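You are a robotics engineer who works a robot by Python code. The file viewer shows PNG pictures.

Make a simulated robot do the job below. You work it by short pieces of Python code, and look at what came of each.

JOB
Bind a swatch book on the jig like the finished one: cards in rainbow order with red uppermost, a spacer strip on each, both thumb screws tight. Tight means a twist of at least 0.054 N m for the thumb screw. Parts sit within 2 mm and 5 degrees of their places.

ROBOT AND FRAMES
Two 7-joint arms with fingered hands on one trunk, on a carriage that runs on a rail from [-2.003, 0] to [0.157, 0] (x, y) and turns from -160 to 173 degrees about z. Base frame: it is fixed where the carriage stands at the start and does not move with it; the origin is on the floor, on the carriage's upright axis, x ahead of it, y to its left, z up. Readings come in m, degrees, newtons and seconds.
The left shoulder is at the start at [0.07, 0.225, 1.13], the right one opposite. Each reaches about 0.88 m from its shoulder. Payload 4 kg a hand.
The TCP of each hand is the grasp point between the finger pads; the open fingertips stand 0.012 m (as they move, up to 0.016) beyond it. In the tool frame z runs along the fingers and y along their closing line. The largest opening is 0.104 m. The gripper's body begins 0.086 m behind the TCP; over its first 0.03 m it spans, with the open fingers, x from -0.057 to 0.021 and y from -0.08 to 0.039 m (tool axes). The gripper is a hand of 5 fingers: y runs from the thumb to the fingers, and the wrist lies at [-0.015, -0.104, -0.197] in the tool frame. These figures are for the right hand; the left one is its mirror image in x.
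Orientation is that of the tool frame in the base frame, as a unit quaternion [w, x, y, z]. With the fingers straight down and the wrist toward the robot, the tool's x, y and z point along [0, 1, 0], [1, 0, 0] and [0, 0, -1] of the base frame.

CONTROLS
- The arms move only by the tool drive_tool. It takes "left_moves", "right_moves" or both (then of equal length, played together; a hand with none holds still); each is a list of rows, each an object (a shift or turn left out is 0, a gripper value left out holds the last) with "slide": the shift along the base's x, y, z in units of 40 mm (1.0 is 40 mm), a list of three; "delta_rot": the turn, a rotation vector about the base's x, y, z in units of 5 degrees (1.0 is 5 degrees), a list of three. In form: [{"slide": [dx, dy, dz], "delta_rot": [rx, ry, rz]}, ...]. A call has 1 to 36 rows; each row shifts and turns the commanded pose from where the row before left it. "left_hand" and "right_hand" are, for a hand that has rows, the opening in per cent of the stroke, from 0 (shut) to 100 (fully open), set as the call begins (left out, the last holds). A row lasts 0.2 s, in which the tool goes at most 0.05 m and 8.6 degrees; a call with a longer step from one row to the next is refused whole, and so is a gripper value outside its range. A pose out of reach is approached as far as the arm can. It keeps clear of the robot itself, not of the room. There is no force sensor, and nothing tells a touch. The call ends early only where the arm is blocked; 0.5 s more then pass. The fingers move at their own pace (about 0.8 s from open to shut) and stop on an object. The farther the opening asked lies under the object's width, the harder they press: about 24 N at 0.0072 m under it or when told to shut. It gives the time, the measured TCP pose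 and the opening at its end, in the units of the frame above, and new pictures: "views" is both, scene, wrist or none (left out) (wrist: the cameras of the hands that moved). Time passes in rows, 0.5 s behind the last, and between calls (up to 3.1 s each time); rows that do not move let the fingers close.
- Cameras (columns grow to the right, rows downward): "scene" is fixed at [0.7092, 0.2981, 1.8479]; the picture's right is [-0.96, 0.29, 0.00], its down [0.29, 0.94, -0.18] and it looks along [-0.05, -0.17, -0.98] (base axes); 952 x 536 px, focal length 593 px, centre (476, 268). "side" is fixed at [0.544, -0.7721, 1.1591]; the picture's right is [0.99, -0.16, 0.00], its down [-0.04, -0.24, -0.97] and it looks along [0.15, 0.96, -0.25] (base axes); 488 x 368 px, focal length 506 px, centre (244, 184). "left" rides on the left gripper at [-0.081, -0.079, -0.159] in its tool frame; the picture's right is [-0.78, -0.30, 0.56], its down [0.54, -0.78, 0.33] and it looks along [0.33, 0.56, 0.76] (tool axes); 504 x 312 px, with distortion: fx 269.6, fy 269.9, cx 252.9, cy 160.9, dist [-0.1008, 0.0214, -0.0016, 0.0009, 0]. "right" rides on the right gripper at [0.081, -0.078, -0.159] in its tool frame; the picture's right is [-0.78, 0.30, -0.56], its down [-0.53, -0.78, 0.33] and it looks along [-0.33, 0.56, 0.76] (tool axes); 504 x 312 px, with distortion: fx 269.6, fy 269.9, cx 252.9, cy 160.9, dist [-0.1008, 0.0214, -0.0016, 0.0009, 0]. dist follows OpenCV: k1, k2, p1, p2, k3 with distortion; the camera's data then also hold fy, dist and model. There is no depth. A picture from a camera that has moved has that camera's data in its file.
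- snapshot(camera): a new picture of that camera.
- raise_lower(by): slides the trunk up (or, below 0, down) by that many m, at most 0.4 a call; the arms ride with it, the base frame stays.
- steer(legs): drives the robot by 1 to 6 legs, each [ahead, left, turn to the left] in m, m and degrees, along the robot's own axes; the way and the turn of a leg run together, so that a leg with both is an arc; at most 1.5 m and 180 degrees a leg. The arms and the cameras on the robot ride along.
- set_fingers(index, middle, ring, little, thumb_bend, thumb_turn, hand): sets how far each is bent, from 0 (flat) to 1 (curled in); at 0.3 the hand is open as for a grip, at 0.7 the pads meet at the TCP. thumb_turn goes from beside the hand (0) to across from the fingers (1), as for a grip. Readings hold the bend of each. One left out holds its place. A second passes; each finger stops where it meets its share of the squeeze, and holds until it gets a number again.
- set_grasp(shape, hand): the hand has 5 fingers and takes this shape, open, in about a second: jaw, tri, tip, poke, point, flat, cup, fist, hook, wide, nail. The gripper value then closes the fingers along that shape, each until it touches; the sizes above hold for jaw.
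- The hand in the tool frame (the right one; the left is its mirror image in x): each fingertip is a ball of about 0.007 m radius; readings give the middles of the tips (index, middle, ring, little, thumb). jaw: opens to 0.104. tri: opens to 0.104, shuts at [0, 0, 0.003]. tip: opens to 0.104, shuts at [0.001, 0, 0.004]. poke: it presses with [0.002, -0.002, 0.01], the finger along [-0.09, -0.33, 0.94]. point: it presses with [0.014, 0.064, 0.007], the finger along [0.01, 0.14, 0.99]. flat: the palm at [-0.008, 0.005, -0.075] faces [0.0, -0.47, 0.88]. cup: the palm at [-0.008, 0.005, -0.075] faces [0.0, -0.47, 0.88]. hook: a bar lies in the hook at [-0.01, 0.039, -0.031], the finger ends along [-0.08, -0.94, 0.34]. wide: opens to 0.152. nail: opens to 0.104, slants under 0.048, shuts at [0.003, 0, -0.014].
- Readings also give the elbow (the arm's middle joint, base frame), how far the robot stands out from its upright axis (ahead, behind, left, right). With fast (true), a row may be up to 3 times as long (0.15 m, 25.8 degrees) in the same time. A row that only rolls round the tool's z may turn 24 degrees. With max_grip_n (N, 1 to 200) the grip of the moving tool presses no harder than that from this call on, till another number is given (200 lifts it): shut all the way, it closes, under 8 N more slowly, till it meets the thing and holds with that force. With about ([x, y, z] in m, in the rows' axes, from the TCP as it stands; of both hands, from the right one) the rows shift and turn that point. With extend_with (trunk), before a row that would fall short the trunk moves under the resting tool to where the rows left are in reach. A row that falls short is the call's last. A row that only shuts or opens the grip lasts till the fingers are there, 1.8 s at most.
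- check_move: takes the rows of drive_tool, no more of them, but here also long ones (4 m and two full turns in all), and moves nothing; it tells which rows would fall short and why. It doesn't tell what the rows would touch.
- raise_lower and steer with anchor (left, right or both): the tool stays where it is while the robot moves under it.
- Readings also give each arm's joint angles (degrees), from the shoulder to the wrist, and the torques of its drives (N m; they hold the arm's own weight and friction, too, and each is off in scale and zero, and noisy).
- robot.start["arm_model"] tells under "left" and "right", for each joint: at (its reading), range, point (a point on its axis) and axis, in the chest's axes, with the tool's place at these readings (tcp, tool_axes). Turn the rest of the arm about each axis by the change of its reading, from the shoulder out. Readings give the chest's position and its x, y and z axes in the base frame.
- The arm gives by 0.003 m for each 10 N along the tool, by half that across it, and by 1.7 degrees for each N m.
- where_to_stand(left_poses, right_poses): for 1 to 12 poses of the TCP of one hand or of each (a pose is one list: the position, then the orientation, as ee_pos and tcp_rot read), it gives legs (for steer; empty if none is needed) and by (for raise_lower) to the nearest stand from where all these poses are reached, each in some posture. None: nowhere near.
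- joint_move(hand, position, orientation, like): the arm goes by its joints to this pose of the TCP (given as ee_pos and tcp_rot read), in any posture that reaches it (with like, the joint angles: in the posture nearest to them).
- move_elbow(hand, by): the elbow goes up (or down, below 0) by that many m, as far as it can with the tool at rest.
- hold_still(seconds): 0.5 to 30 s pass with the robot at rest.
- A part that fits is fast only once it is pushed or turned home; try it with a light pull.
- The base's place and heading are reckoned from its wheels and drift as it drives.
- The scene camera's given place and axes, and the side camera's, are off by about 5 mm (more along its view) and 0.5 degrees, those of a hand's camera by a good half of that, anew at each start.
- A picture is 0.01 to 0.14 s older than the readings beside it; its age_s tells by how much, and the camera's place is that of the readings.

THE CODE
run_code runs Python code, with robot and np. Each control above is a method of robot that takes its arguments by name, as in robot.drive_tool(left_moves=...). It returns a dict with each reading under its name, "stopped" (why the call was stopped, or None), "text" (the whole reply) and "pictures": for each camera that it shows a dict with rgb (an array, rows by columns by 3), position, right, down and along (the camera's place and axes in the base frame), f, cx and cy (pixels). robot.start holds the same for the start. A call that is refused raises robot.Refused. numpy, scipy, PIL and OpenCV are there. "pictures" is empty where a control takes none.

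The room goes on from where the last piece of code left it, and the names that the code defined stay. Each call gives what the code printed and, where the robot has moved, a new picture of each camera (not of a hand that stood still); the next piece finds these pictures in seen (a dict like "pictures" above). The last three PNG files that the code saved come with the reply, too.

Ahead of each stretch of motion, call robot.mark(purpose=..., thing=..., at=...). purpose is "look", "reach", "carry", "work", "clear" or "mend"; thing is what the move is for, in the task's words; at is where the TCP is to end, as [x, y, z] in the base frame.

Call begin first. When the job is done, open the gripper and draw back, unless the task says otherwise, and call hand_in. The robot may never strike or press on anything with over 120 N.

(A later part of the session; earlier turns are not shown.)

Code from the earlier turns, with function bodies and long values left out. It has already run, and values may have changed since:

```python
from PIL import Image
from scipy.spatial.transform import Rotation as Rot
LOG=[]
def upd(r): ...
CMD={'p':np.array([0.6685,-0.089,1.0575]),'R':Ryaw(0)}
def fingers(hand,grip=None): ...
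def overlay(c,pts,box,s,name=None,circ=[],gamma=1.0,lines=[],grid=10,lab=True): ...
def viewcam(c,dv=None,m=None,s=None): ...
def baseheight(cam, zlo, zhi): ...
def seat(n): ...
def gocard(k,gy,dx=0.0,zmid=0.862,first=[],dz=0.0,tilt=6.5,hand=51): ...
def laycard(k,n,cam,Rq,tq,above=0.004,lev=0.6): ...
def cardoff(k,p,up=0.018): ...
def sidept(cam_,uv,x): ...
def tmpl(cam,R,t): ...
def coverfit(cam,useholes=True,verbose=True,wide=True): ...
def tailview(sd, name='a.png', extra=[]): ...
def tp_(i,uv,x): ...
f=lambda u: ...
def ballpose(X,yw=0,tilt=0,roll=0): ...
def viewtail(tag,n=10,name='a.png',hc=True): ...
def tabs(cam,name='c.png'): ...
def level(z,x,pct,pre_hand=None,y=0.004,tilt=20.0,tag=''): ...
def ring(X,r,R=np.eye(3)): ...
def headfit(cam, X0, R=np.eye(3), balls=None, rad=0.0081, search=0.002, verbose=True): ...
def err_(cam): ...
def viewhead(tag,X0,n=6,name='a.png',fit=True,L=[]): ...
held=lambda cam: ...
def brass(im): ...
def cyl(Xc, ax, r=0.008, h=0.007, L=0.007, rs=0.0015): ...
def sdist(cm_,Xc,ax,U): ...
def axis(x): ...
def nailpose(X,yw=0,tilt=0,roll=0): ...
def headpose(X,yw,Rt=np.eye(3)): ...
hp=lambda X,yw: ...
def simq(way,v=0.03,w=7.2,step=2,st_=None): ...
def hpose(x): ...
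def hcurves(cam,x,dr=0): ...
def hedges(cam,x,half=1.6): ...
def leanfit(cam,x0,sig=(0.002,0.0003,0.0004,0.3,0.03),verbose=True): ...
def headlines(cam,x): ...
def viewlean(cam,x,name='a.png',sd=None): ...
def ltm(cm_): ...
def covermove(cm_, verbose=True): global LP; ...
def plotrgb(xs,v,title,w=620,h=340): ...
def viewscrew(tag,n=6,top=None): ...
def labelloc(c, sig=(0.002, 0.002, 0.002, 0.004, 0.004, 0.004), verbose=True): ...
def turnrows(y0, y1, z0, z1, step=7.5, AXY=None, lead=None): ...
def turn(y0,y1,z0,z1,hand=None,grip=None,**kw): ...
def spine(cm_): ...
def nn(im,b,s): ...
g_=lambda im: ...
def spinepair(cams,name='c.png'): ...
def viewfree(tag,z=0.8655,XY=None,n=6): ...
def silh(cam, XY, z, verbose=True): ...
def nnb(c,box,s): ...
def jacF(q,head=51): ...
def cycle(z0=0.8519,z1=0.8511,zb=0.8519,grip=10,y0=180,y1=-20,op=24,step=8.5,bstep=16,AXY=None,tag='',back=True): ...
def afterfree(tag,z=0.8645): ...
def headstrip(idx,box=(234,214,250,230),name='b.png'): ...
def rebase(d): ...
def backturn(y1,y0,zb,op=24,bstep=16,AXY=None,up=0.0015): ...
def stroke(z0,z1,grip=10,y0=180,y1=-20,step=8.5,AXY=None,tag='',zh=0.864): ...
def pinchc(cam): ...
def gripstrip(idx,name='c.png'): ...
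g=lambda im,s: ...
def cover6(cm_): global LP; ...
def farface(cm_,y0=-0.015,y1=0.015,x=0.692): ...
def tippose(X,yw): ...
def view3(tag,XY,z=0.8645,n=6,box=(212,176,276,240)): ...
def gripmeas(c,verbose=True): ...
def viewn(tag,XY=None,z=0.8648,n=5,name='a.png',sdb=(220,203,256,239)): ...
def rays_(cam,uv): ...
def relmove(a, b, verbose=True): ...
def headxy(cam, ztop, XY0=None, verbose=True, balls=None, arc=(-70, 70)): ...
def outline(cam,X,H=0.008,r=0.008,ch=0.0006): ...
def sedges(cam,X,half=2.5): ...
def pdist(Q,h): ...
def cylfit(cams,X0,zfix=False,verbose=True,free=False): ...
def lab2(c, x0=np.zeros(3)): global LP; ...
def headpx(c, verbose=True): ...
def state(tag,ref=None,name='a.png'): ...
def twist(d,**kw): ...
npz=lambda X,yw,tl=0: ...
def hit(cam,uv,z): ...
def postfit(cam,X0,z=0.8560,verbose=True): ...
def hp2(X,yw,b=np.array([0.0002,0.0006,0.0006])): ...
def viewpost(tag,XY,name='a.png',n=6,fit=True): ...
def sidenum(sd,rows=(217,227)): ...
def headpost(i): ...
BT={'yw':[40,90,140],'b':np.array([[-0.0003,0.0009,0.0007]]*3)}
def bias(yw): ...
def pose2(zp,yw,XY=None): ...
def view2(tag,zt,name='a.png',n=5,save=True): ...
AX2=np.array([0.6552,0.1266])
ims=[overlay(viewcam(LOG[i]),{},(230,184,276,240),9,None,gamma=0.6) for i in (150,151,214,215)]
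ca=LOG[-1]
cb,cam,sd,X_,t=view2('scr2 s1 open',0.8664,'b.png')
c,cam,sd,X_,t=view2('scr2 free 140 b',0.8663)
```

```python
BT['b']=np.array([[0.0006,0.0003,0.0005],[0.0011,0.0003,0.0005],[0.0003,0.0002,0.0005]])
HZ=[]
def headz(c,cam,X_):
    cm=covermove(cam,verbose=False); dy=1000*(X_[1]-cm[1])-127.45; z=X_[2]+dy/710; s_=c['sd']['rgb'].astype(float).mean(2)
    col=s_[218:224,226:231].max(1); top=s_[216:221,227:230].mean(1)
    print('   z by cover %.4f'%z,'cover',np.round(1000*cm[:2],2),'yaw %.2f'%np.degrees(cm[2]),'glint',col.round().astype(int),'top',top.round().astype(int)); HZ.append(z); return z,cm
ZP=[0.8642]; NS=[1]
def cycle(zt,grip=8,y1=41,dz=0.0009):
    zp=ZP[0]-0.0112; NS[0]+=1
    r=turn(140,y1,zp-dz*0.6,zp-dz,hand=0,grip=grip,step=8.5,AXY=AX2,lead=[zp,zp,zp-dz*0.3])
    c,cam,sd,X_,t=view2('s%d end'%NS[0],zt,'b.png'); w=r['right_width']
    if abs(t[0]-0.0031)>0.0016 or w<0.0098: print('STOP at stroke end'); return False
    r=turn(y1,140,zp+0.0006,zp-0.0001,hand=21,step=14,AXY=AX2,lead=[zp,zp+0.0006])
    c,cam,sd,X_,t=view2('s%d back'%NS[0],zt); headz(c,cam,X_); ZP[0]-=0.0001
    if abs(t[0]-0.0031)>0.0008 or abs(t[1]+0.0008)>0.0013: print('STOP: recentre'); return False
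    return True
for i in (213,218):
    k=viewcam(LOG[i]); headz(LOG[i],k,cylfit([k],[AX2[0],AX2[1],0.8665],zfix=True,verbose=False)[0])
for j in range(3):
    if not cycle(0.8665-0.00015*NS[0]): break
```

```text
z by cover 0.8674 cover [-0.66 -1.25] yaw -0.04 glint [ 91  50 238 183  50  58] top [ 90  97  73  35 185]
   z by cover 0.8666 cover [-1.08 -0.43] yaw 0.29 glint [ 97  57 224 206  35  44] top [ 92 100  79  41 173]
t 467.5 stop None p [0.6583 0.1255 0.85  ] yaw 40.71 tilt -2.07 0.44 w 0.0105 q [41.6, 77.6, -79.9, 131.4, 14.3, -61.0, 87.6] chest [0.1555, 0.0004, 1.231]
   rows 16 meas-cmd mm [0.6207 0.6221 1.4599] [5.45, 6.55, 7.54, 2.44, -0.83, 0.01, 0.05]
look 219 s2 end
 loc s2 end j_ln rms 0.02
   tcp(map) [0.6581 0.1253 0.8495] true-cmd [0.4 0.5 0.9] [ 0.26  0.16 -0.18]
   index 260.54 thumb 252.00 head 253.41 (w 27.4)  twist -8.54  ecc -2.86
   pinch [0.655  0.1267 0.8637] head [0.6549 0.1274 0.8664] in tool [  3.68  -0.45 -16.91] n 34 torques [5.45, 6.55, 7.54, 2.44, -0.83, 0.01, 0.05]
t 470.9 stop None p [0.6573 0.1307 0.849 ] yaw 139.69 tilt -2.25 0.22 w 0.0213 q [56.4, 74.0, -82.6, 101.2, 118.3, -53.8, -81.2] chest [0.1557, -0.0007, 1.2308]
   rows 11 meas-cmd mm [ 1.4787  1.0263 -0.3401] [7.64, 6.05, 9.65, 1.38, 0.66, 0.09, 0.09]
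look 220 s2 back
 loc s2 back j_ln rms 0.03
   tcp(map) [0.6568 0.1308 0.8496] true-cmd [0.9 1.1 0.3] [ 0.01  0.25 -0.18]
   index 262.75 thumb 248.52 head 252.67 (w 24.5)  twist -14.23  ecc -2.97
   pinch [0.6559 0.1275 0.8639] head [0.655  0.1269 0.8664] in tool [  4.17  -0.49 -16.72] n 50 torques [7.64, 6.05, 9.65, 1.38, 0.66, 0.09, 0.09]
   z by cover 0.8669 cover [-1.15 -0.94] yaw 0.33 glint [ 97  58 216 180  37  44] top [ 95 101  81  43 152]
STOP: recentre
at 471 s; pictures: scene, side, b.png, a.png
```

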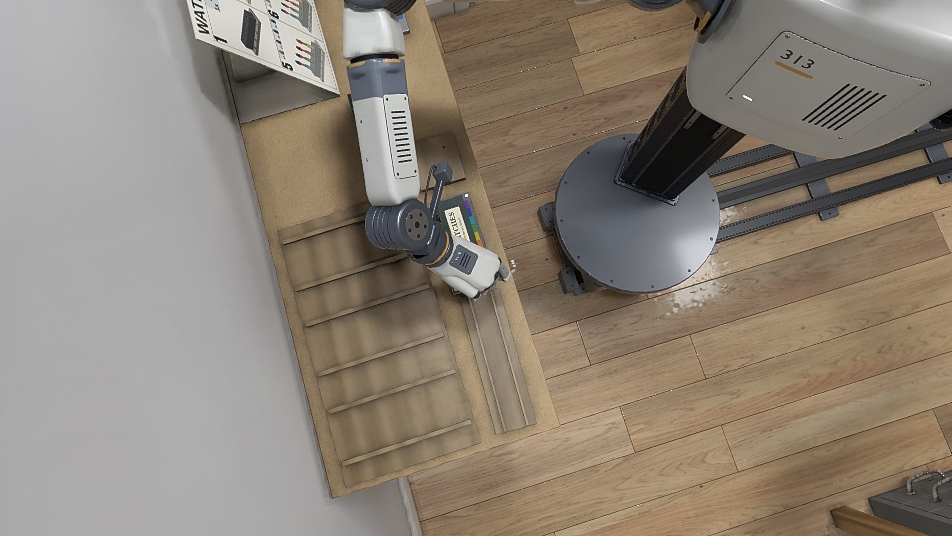

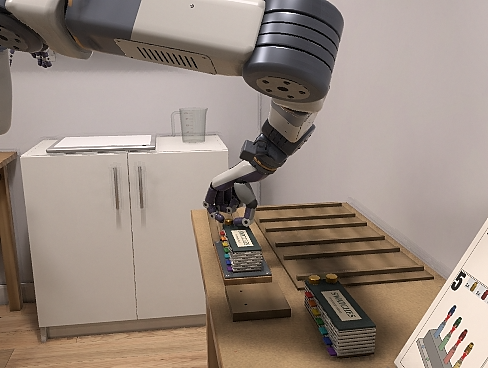

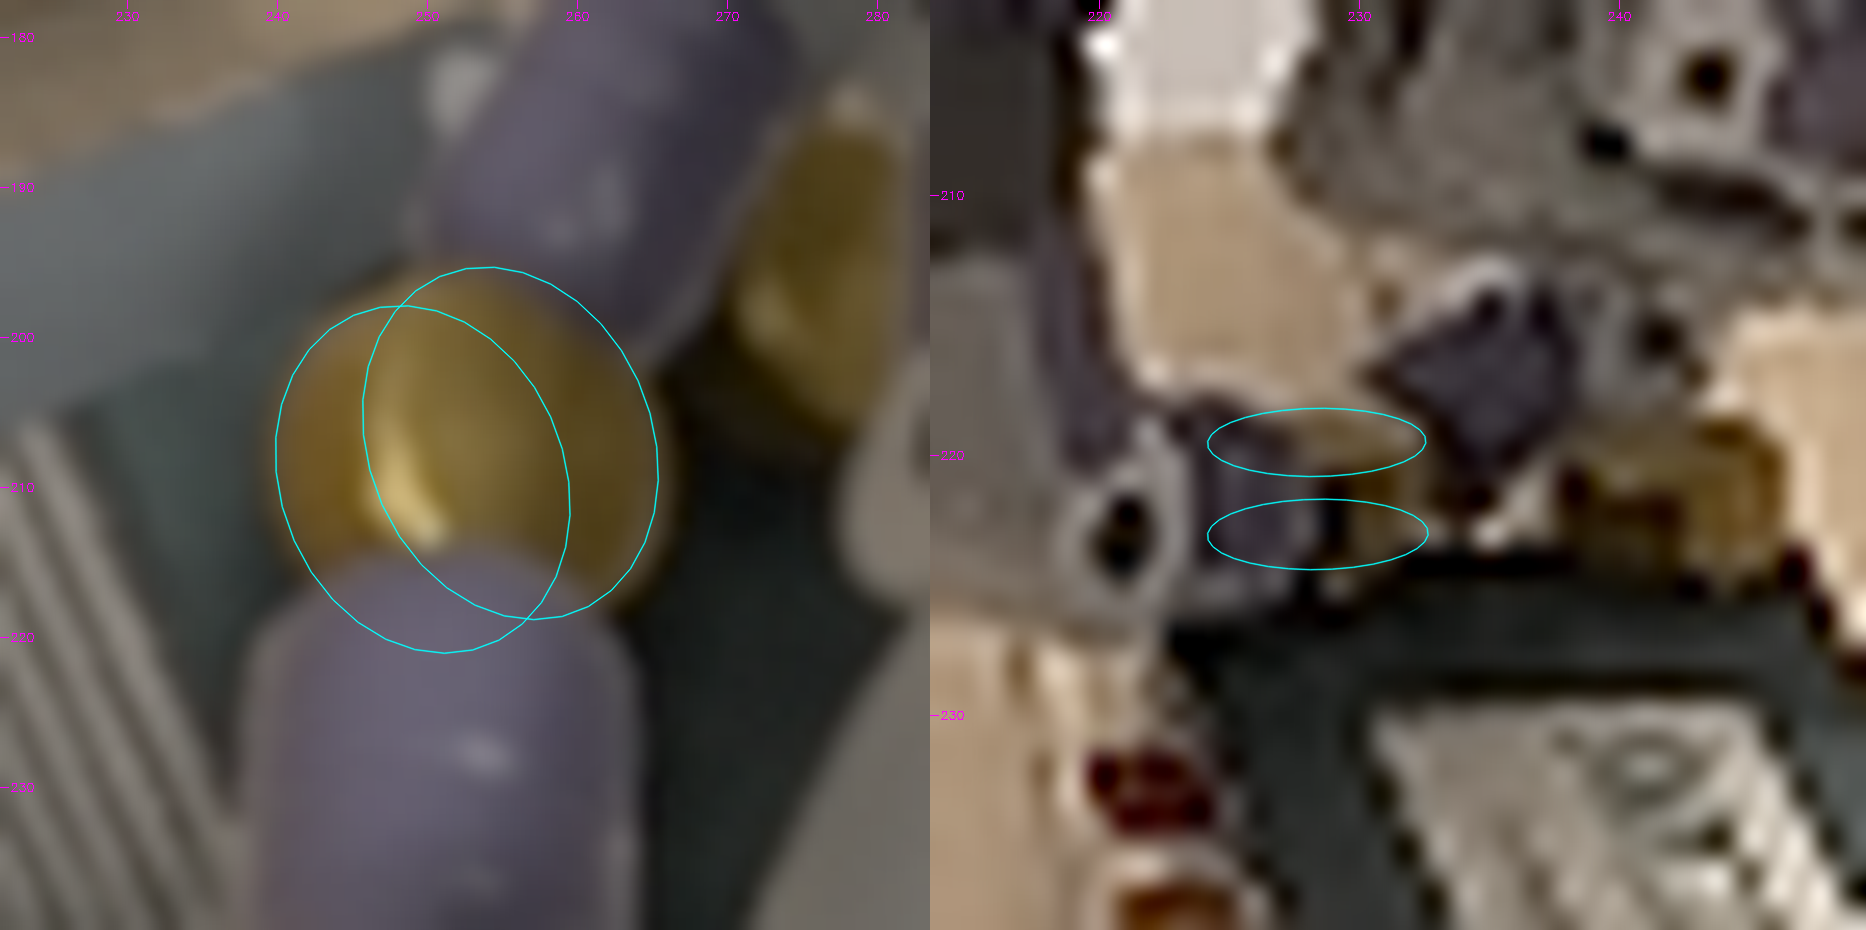

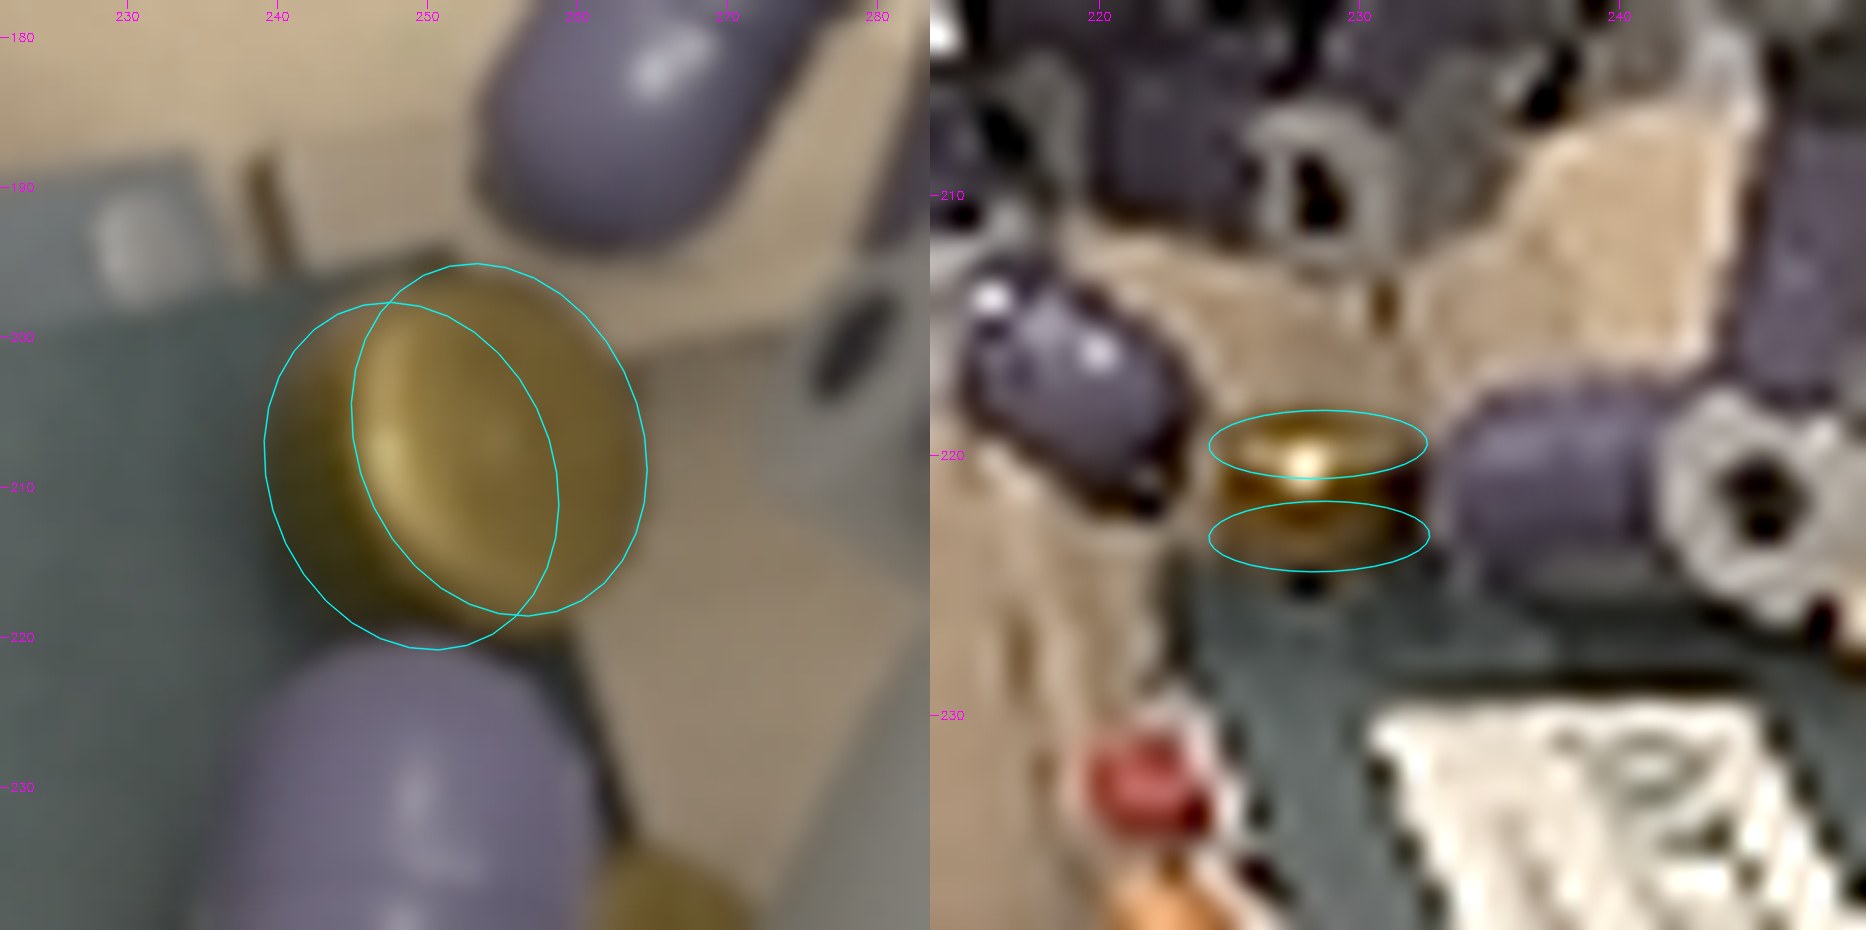

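```python
def runseq(seq,hand=None,grip=None):
    rows=[]; p=CMD['p'].copy(); R=CMD['R'].copy()
    for yw,zp,off in seq:
        pc,Rc=pose2(zp,yw,AX2+off); rows.append({'slide':((pc-p)/0.04).tolist(),'delta_rot':(Rot.from_matrix(Rc@R.T).as_rotvec(degrees=True)/5).tolist()}); p,R=pc,Rc
    k={}
    if hand is not None: k['right_hand']=hand
    if grip is not None: k['max_grip_n']=grip
    r=robot.drive_tool(right_moves=rows,**k); CMD['p']=p; CMD['R']=R; upd(r); return r
def ramp(y0,y1,step):
    n=int(np.ceil(abs(y1-y0)/step))+1; wt=np.ones(n); wt[0]=wt[-1]=0.5; u=np.cumsum(wt)/wt.sum(); return u,y0+(y1-y0)*u
COR=[np.zeros(2)]; Z2=np.zeros(2)
def setcor(cam,t): COR[0]=(cam['tR']@np.array([t[0]-0.0030,0.7*(t[1]+0.0008),0]))[:2]; print('   correction',np.round(1000*COR[0],2))
setcor(cam,t)
def cycle(zt,grip=8,y1=41,dz=0.0009,lim=0.002):
    zp=ZP[0]; NS[0]+=1; co=COR[0]; u,ys=ramp(140,y1,8.5)
    r=runseq([(140,zp,co),(140,zp,co),(140,zp-0.3*dz,co)]+[(y,zp-dz*(0.6+0.4*a),co*max(0,1-(140-y)/45)) for a,y in zip(u,ys)],hand=0,grip=grip)
    c,cam,sd,X_,t=view2('s%d end'%NS[0],zt,'b.png'); w=r['right_width']
    if abs(t[0]-0.0031)>lim or w<0.0096: print('STOP at stroke end'); return False
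    u,ys=ramp(y1,140,14)
    r=runseq([(y1,zp,Z2),(y1,zp+0.0006,Z2)]+[(y,zp+0.0006-0.0007*a,Z2) for a,y in zip(u,ys)],hand=21)
    c,cam,sd,X_,t=view2('s%d back'%NS[0],zt); headz(c,cam,X_); ZP[0]-=0.0001; setcor(cam,t)
    if np.linalg.norm(COR[0])>0.002: print('STOP: recentre'); return False
    return True
for j in range(3):
    if not cycle(0.8668-0.00015*NS[0]): break
```

```text
correction [-0.22 -0.27]
t 475.3 stop None p [0.6587 0.1259 0.8489] yaw 40.96 tilt -2.27 0.53 w 0.0108 q [44.7, 78.0, -83.0, 131.6, 14.4, -60.7, 88.1] chest [0.1568, 0.0004, 1.2285]
look 221 s3 end
 loc s3 end j_ln rms 0.02
   tcp(map) [0.6584 0.1255 0.8493] true-cmd [0.8 0.6 0.8] [ 0.37  0.06 -0.02]
   index 260.43 thumb 252.23 head 252.52 (w 27.5)  twist -8.19  ecc -3.80
   pinch [0.6554 0.1269 0.8635] head [0.6544 0.1279 0.8665] in tool [  4.57  -0.81 -17.26] n 36 torques [5.9, 6.6, 6.9, 2.82, -0.7, 0.05, 0.06]
t 478.8 stop None p [0.6554 0.131  0.8503] yaw 139.95 tilt -2.46 0.12 w 0.0222 q [56.5, 74.0, -83.1, 101.0, 118.7, -53.5, -82.0] chest [0.156, 0.0009, 1.2329]
look 222 s3 back
 loc s3 back j_ln rms 0.02
   tcp(map) [0.6559 0.1306 0.85  ] true-cmd [0.1 0.9 0.7] [ 0.17  0.3  -0.02]
   index 262.51 thumb 248.78 head 253.11 (w 24.4)  twist -13.73  ecc -2.53
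   pinch [0.6551 0.1272 0.8642] head [0.6551 0.1269 0.8665] in tool [  3.39  -1.06 -16.59] n 50 torques [8.31, 5.68, 8.72, -0.01, 0.63, 0.0, 0.05]
   z by cover 0.8663 cover [-1.26 -0.44] yaw 0.27 glint [108  74 217 201  49  53] top [ 97  96  87  53 135]
   correction [-0.11 -0.42]
t 482.8 stop None p [0.6585 0.125  0.8499] yaw 40.81 tilt -2.28 0.54 w 0.0116 q [44.7, 77.8, -83.2, 131.5, 14.2, -60.7, 88.4] chest [0.1551, -0.0009, 1.2298]
look 223 s4 end
 loc s4 end j_ln rms 0.02
   tcp(map) [0.658  0.1253 0.8496] true-cmd [0.3 0.5 1.2] [ 0.39  0.08 -0.11]
   index 260.30 thumb 250.94 head 252.29 (w 27.7)  twist -9.36  ecc -3.33
   pinch [0.6549 0.1267 0.8639] head [0.654  0.128  0.8664] in tool [  4.74  -0.68 -16.78] n 36 torques [5.68, 7.52, 6.19, 2.79, -0.6, 0.17, 0.0]
t 486.9 stop None p [0.656  0.1303 0.8494] yaw 139.89 tilt -2.09 0.42 w 0.0224 q [59.6, 74.1, -86.3, 101.3, 119.0, -53.3, -81.5] chest [0.1551, -0.0009, 1.2296]
look 224 s4 back
 loc s4 back j_ln rms 0.05
   tcp(map) [0.6564 0.1299 0.8494] true-cmd [0.6 0.2 0.3] [-0.12  0.24 -0.07]
   index 262.72 thumb 248.52 head 253.69 (w 24.6)  twist -14.20  ecc -1.93
   pinch [0.6555 0.1267 0.8637] head [0.6548 0.1268 0.8664] in tool [  3.47  -0.12 -16.92] n 51 torques [7.92, 6.6, 8.7, 0.86, 0.72, 0.12, 0.07]
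   z by cover 0.8661 cover [-1.44 -0.45] yaw 0.34 glint [105  72 134 242  36  43] top [ 93  96  85  55 105]
   correction [-0.67 -0.06]
t 490.9 stop None p [0.6591 0.1261 0.851 ] yaw 40.55 tilt -2.43 0.49 w 0.0116 q [47.1, 78.0, -85.8, 131.7, 13.9, -60.7, 89.1] chest [0.1564, 0.0019, 1.2288]
look 225 s5 end
 loc s5 end j_ln rms 0.03
   tcp(map) [0.6582 0.1252 0.8501] true-cmd [0.6 0.3 1.8] [ 0.43 -0.01 -0.22]
   index 260.66 thumb 251.38 head 252.55 (w 27.1)  twist -9.29  ecc -3.47
   pinch [0.6552 0.1265 0.8643] head [0.6547 0.1271 0.8662] in tool [  3.86  -0.81 -16.15] n 36 torques [5.8, 6.37, 6.43, 1.48, -0.46, -0.17, 0.05]
t 495.0 stop None p [0.657  0.1295 0.8516] yaw 139.89 tilt -2.09 0.42 w 0.0222 q [60.5, 74.4, -87.3, 101.6, 119.3, -53.0, -81.5] chest [0.1565, 0.0018, 1.2289]
look 226 s5 back
 loc s5 back j_ln rms 0.05
   tcp(map) [0.6566 0.1296 0.8504] true-cmd [ 0.7 -0.1  1.3] [-0.12  0.25 -0.07]
   index 262.57 thumb 248.97 head 253.28 (w 24.3)  twist -13.60  ecc -2.49
   pinch [0.6557 0.1263 0.8647] head [0.6553 0.1267 0.8662] in tool [  3.05  -0.26 -15.82] n 50 torques [8.73, 5.04, 8.86, 0.72, 0.58, 0.06, 0.06]
   z by cover 0.8666 cover [-1.06 -1.  ] yaw 0.41 glint [113  79  78 248  45  58] top [96 96 97 63 64]
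   correction [-0.32  0.21]
at 495 s; pictures: scene, side, b.png, a.png
```

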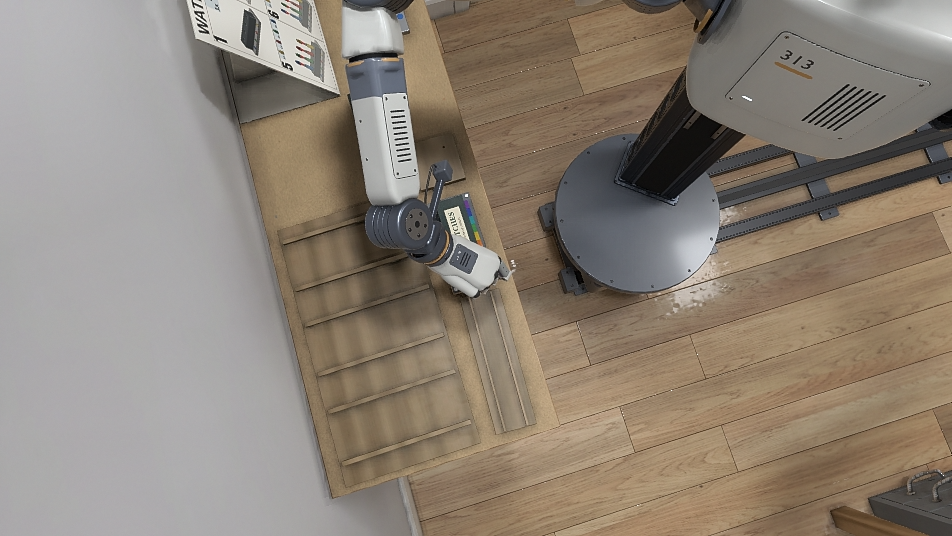

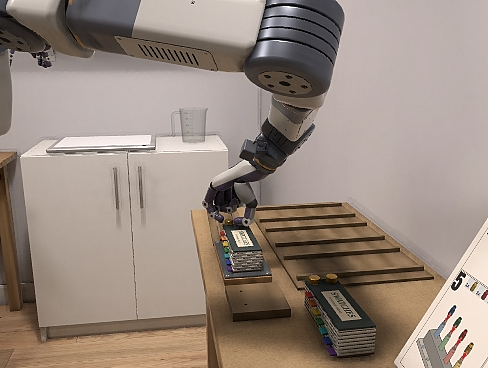

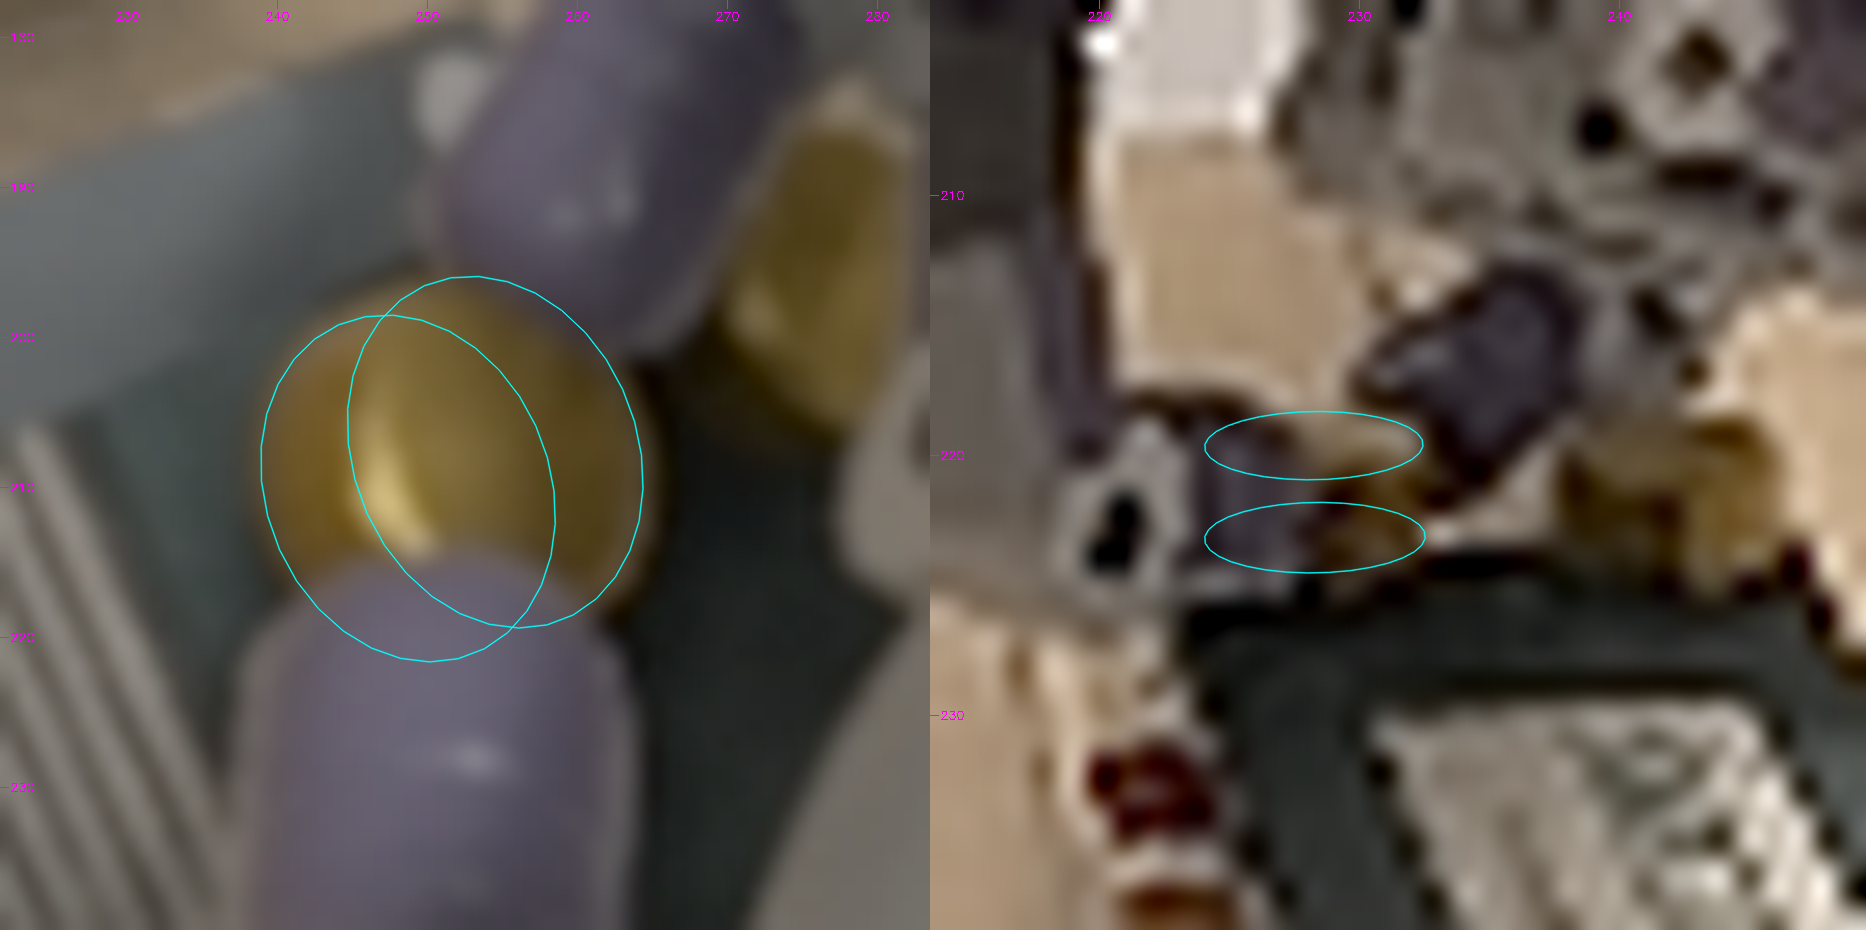

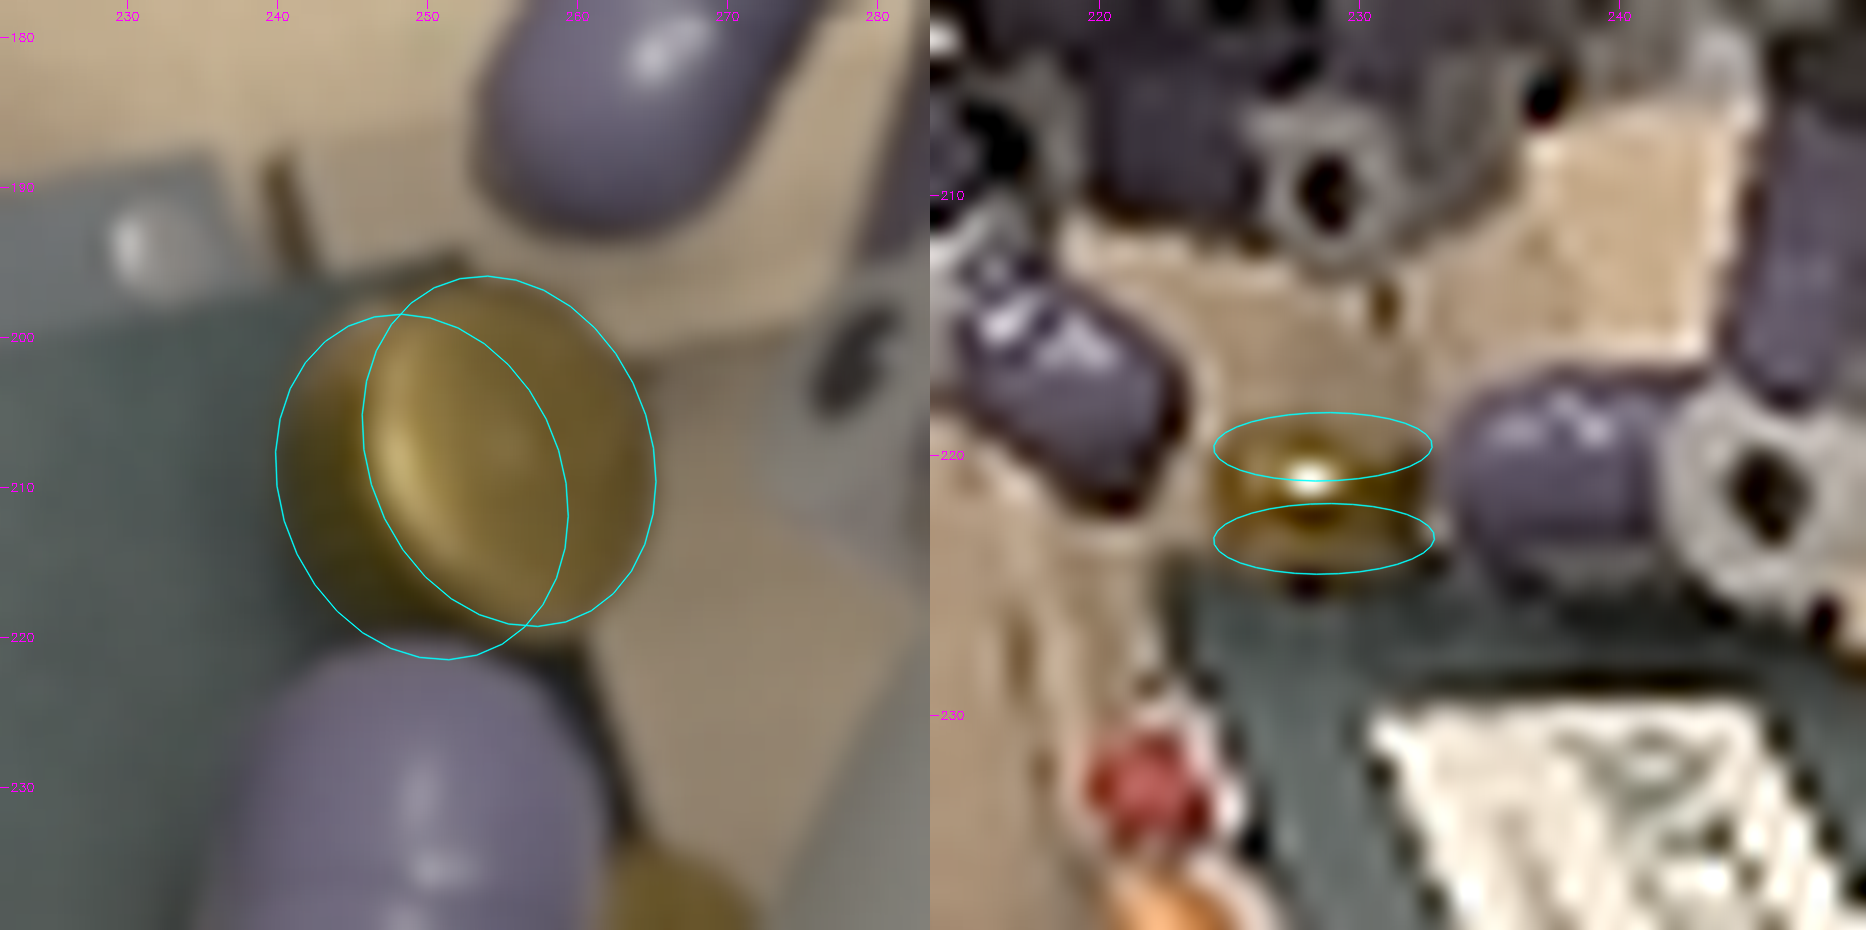

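```python
def zfix(cam,target):
    d=target-pinchc(cam)[2]; ZP[0]+=0.0001+0.8*d; print('   z trim %.2f'%(1000*d))
zt=0.8659; zfix(cam if False else viewcam(LOG[-1]),0.8635)
for j in range(4):
    if not cycle(zt-0.0002): break
    zt-=0.0002; zfix(viewcam(LOG[-1]),max(0.8629,zt-0.0025))
```

```text
z trim -1.16
t 499.2 stop None p [0.6572 0.1251 0.85  ] yaw 40.96 tilt -2.33 0.69 w 0.0115 q [48.0, 78.3, -86.9, 131.6, 13.8, -60.1, 89.3] chest [0.1559, -0.0004, 1.229]
look 227 s6 end
 loc s6 end j_ln rms 0.05
   tcp(map) [0.6583 0.1246 0.849 ] true-cmd [ 0.6 -0.3  1.7] [ 0.49  0.11 -0.03]
   index 260.74 thumb 251.31 head 252.64 (w 26.6)  twist -9.43  ecc -3.38
   pinch [0.6552 0.1259 0.8633] head [0.6546 0.1261 0.8657] in tool [  3.69  -1.15 -16.74] n 36 torques [5.28, 5.97, 6.02, 2.03, -0.3, -0.15, 0.04]
t 502.6 stop None p [0.6561 0.1288 0.8487] yaw 139.80 tilt -2.20 0.12 w 0.0218 q [61.7, 74.5, -89.0, 101.6, 119.7, -52.4, -82.1] chest [0.1562, -0.0004, 1.2287]
look 228 s6 back
 loc s6 back j_ln rms 0.02
   tcp(map) [0.6556 0.1295 0.8487] true-cmd [-0.2 -0.1  0.6] [ 0.03  0.16 -0.1 ]
   index 262.49 thumb 247.67 head 253.81 (w 24.3)  twist -14.83  ecc -1.27
   pinch [0.6547 0.1263 0.863 ] head [0.6546 0.1262 0.8657] in tool [  3.18  -0.78 -17.03] n 50 torques [8.42, 5.39, 8.83, 0.6, 0.49, 0.11, 0.14]
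   z by cover 0.8661 cover [-1.45 -1.51] yaw 0.40 glint [113  72  61 238  28  37] top [ 97  96 100  70  46]
   correction [-0.13 -0.13]
   z trim 0.24
t 506.9 stop None p [0.6576 0.1253 0.8498] yaw 40.70 tilt -2.27 0.54 w 0.0109 q [49.6, 77.9, -88.7, 131.6, 13.8, -60.7, 89.9] chest [0.1564, 0.0001, 1.2304]
look 229 s7 end
 loc s7 end j_ln rms 0.01
   tcp(map) [0.6579 0.1253 0.8497] true-cmd [0.2 0.4 2.2] [ 0.41  0.06 -0.21]
   index 260.42 thumb 251.35 head 253.60 (w 26.4)  twist -9.07  ecc -2.28
   pinch [0.6548 0.1267 0.864 ] head [0.6552 0.1262 0.8655] in tool [  2.51  -0.87 -15.85] n 35 torques [5.73, 6.51, 6.07, 1.62, -0.37, -0.17, 0.11]
t 510.3 stop None p [0.6564 0.1291 0.8515] yaw 139.95 tilt -2.35 0.17 w 0.0217 q [63.0, 74.5, -90.5, 101.5, 120.4, -52.2, -82.5] chest [0.1567, 0.0003, 1.2303]
look 230 s7 back
 loc s7 back j_ln rms 0.05
   tcp(map) [0.6563 0.1295 0.8505] true-cmd [ 0.5 -0.2  2.2] [ 0.08  0.25 -0.04]
   index 262.81 thumb 247.99 head 252.28 (w 24.0)  twist -14.82  ecc -3.12
   pinch [0.6554 0.1262 0.8647] head [0.6552 0.1262 0.8655] in tool [  3.27  -0.68 -15.07] n 50 torques [8.49, 4.13, 8.54, 0.88, 0.62, 0.01, 0.05]
   z by cover 0.8661 cover [-0.75 -1.65] yaw 0.63 glint [113  84  61 238  34  48] top [ 97  95 104  78  45]
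   correction [-0.24 -0.15]
   z trim -1.72
t 513.7 stop None p [0.6577 0.1247 0.8496] yaw 41.06 tilt -2.28 0.53 w 0.0108 q [52.1, 78.3, -91.2, 131.7, 14.0, -60.1, 90.0] chest [0.1575, 0.0003, 1.2283]
look 231 s8 end
 loc s8 end j_lf j_ln rms 0.28
   tcp(map) [0.6585 0.124  0.8485] true-cmd [ 0.8 -0.8  2.4] [ 0.35  0.07 -0.03]
   index 260.38 thumb 250.48 head 252.82 (w 26.3)  twist -9.90  ecc -2.62
   pinch [0.6554 0.1254 0.8628] head [0.6549 0.1257 0.8653] in tool [  3.67  -0.99 -16.8 ] n 35 torques [6.37, 5.78, 6.19, 1.94, -0.44, -0.15, -0.03]
t 517.4 stop None p [0.6582 0.1288 0.8511] yaw 140.05 tilt -2.51 0.22 w 0.0223 q [65.9, 74.6, -93.7, 101.5, 121.7, -51.8, -83.4] chest [0.1566, 0.0002, 1.2274]
look 232 s8 back
 loc s8 back j_ln rms 0.06
   tcp(map) [0.6566 0.1287 0.8497] true-cmd [ 0.7 -0.9  2.8] [0.11 0.36 0.01]
   index 263.12 thumb 248.13 head 253.45 (w 24.5)  twist -14.99  ecc -2.18
   pinch [0.6557 0.1254 0.8639] head [0.6549 0.1263 0.8653] in tool [  2.97   0.31 -15.61] n 51 torques [8.42, 4.02, 8.6, 0.3, 0.51, 0.03, 0.09]
   z by cover 0.8661 cover [-1.08 -1.73] yaw 0.84 glint [115  84  52 243  35  44] top [ 97  94 101  74  41]
   correction [-0.57  0.52]
   z trim -1.04
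t 521.0 stop None p [0.6577 0.125  0.849 ] yaw 40.70 tilt -2.33 0.69 w 0.0113 q [50.4, 78.0, -90.2, 131.2, 12.8, -59.9, 90.7] chest [0.1557, 0.0002, 1.2319]
look 233 s9 end
 loc s9 end j_ln rms 0.05
   tcp(map) [0.658  0.1242 0.8484] true-cmd [ 0.3 -0.7  3.1] [ 0.52  0.08 -0.17]
   index 260.60 thumb 251.27 head 254.40 (w 26.3)  twist -9.33  ecc -1.53
   pinch [0.6549 0.1255 0.8627] head [0.6556 0.1251 0.8651] in tool [  2.37  -0.54 -16.7 ] n 35 torques [5.71, 7.4, 5.82, 2.36, -0.24, -0.24, -0.07]
t 524.7 stop None p [0.6575 0.1276 0.8484] yaw 139.79 tilt -2.35 0.43 w 0.0217 q [66.7, 74.4, -94.9, 101.4, 121.7, -51.5, -83.2] chest [0.1573, 0.0003, 1.2274]
look 234 s9 back
 loc s9 back j_ln rms 0.04
   tcp(map) [0.6563 0.1288 0.8475] true-cmd [ 0.5 -0.8  1.4] [-0.06  0.37 -0.09]
   index 262.70 thumb 248.89 head 254.71 (w 24.3)  twist -13.81  ecc -1.08
   pinch [0.6555 0.1256 0.8618] head [0.6549 0.126  0.8651] in tool [  3.14  -0.03 -17.56] n 48 torques [8.37, 4.8, 8.95, 0.35, 0.63, 0.06, 0.15]
   z by cover 0.8655 cover [-1.14 -1.7 ] yaw 1.08 glint [109  91  55 223 149  40] top [101  94 102  70  44]
   correction [-0.51  0.24]
   z trim 1.09
at 525 s; pictures: scene, side, b.png, a.png
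```

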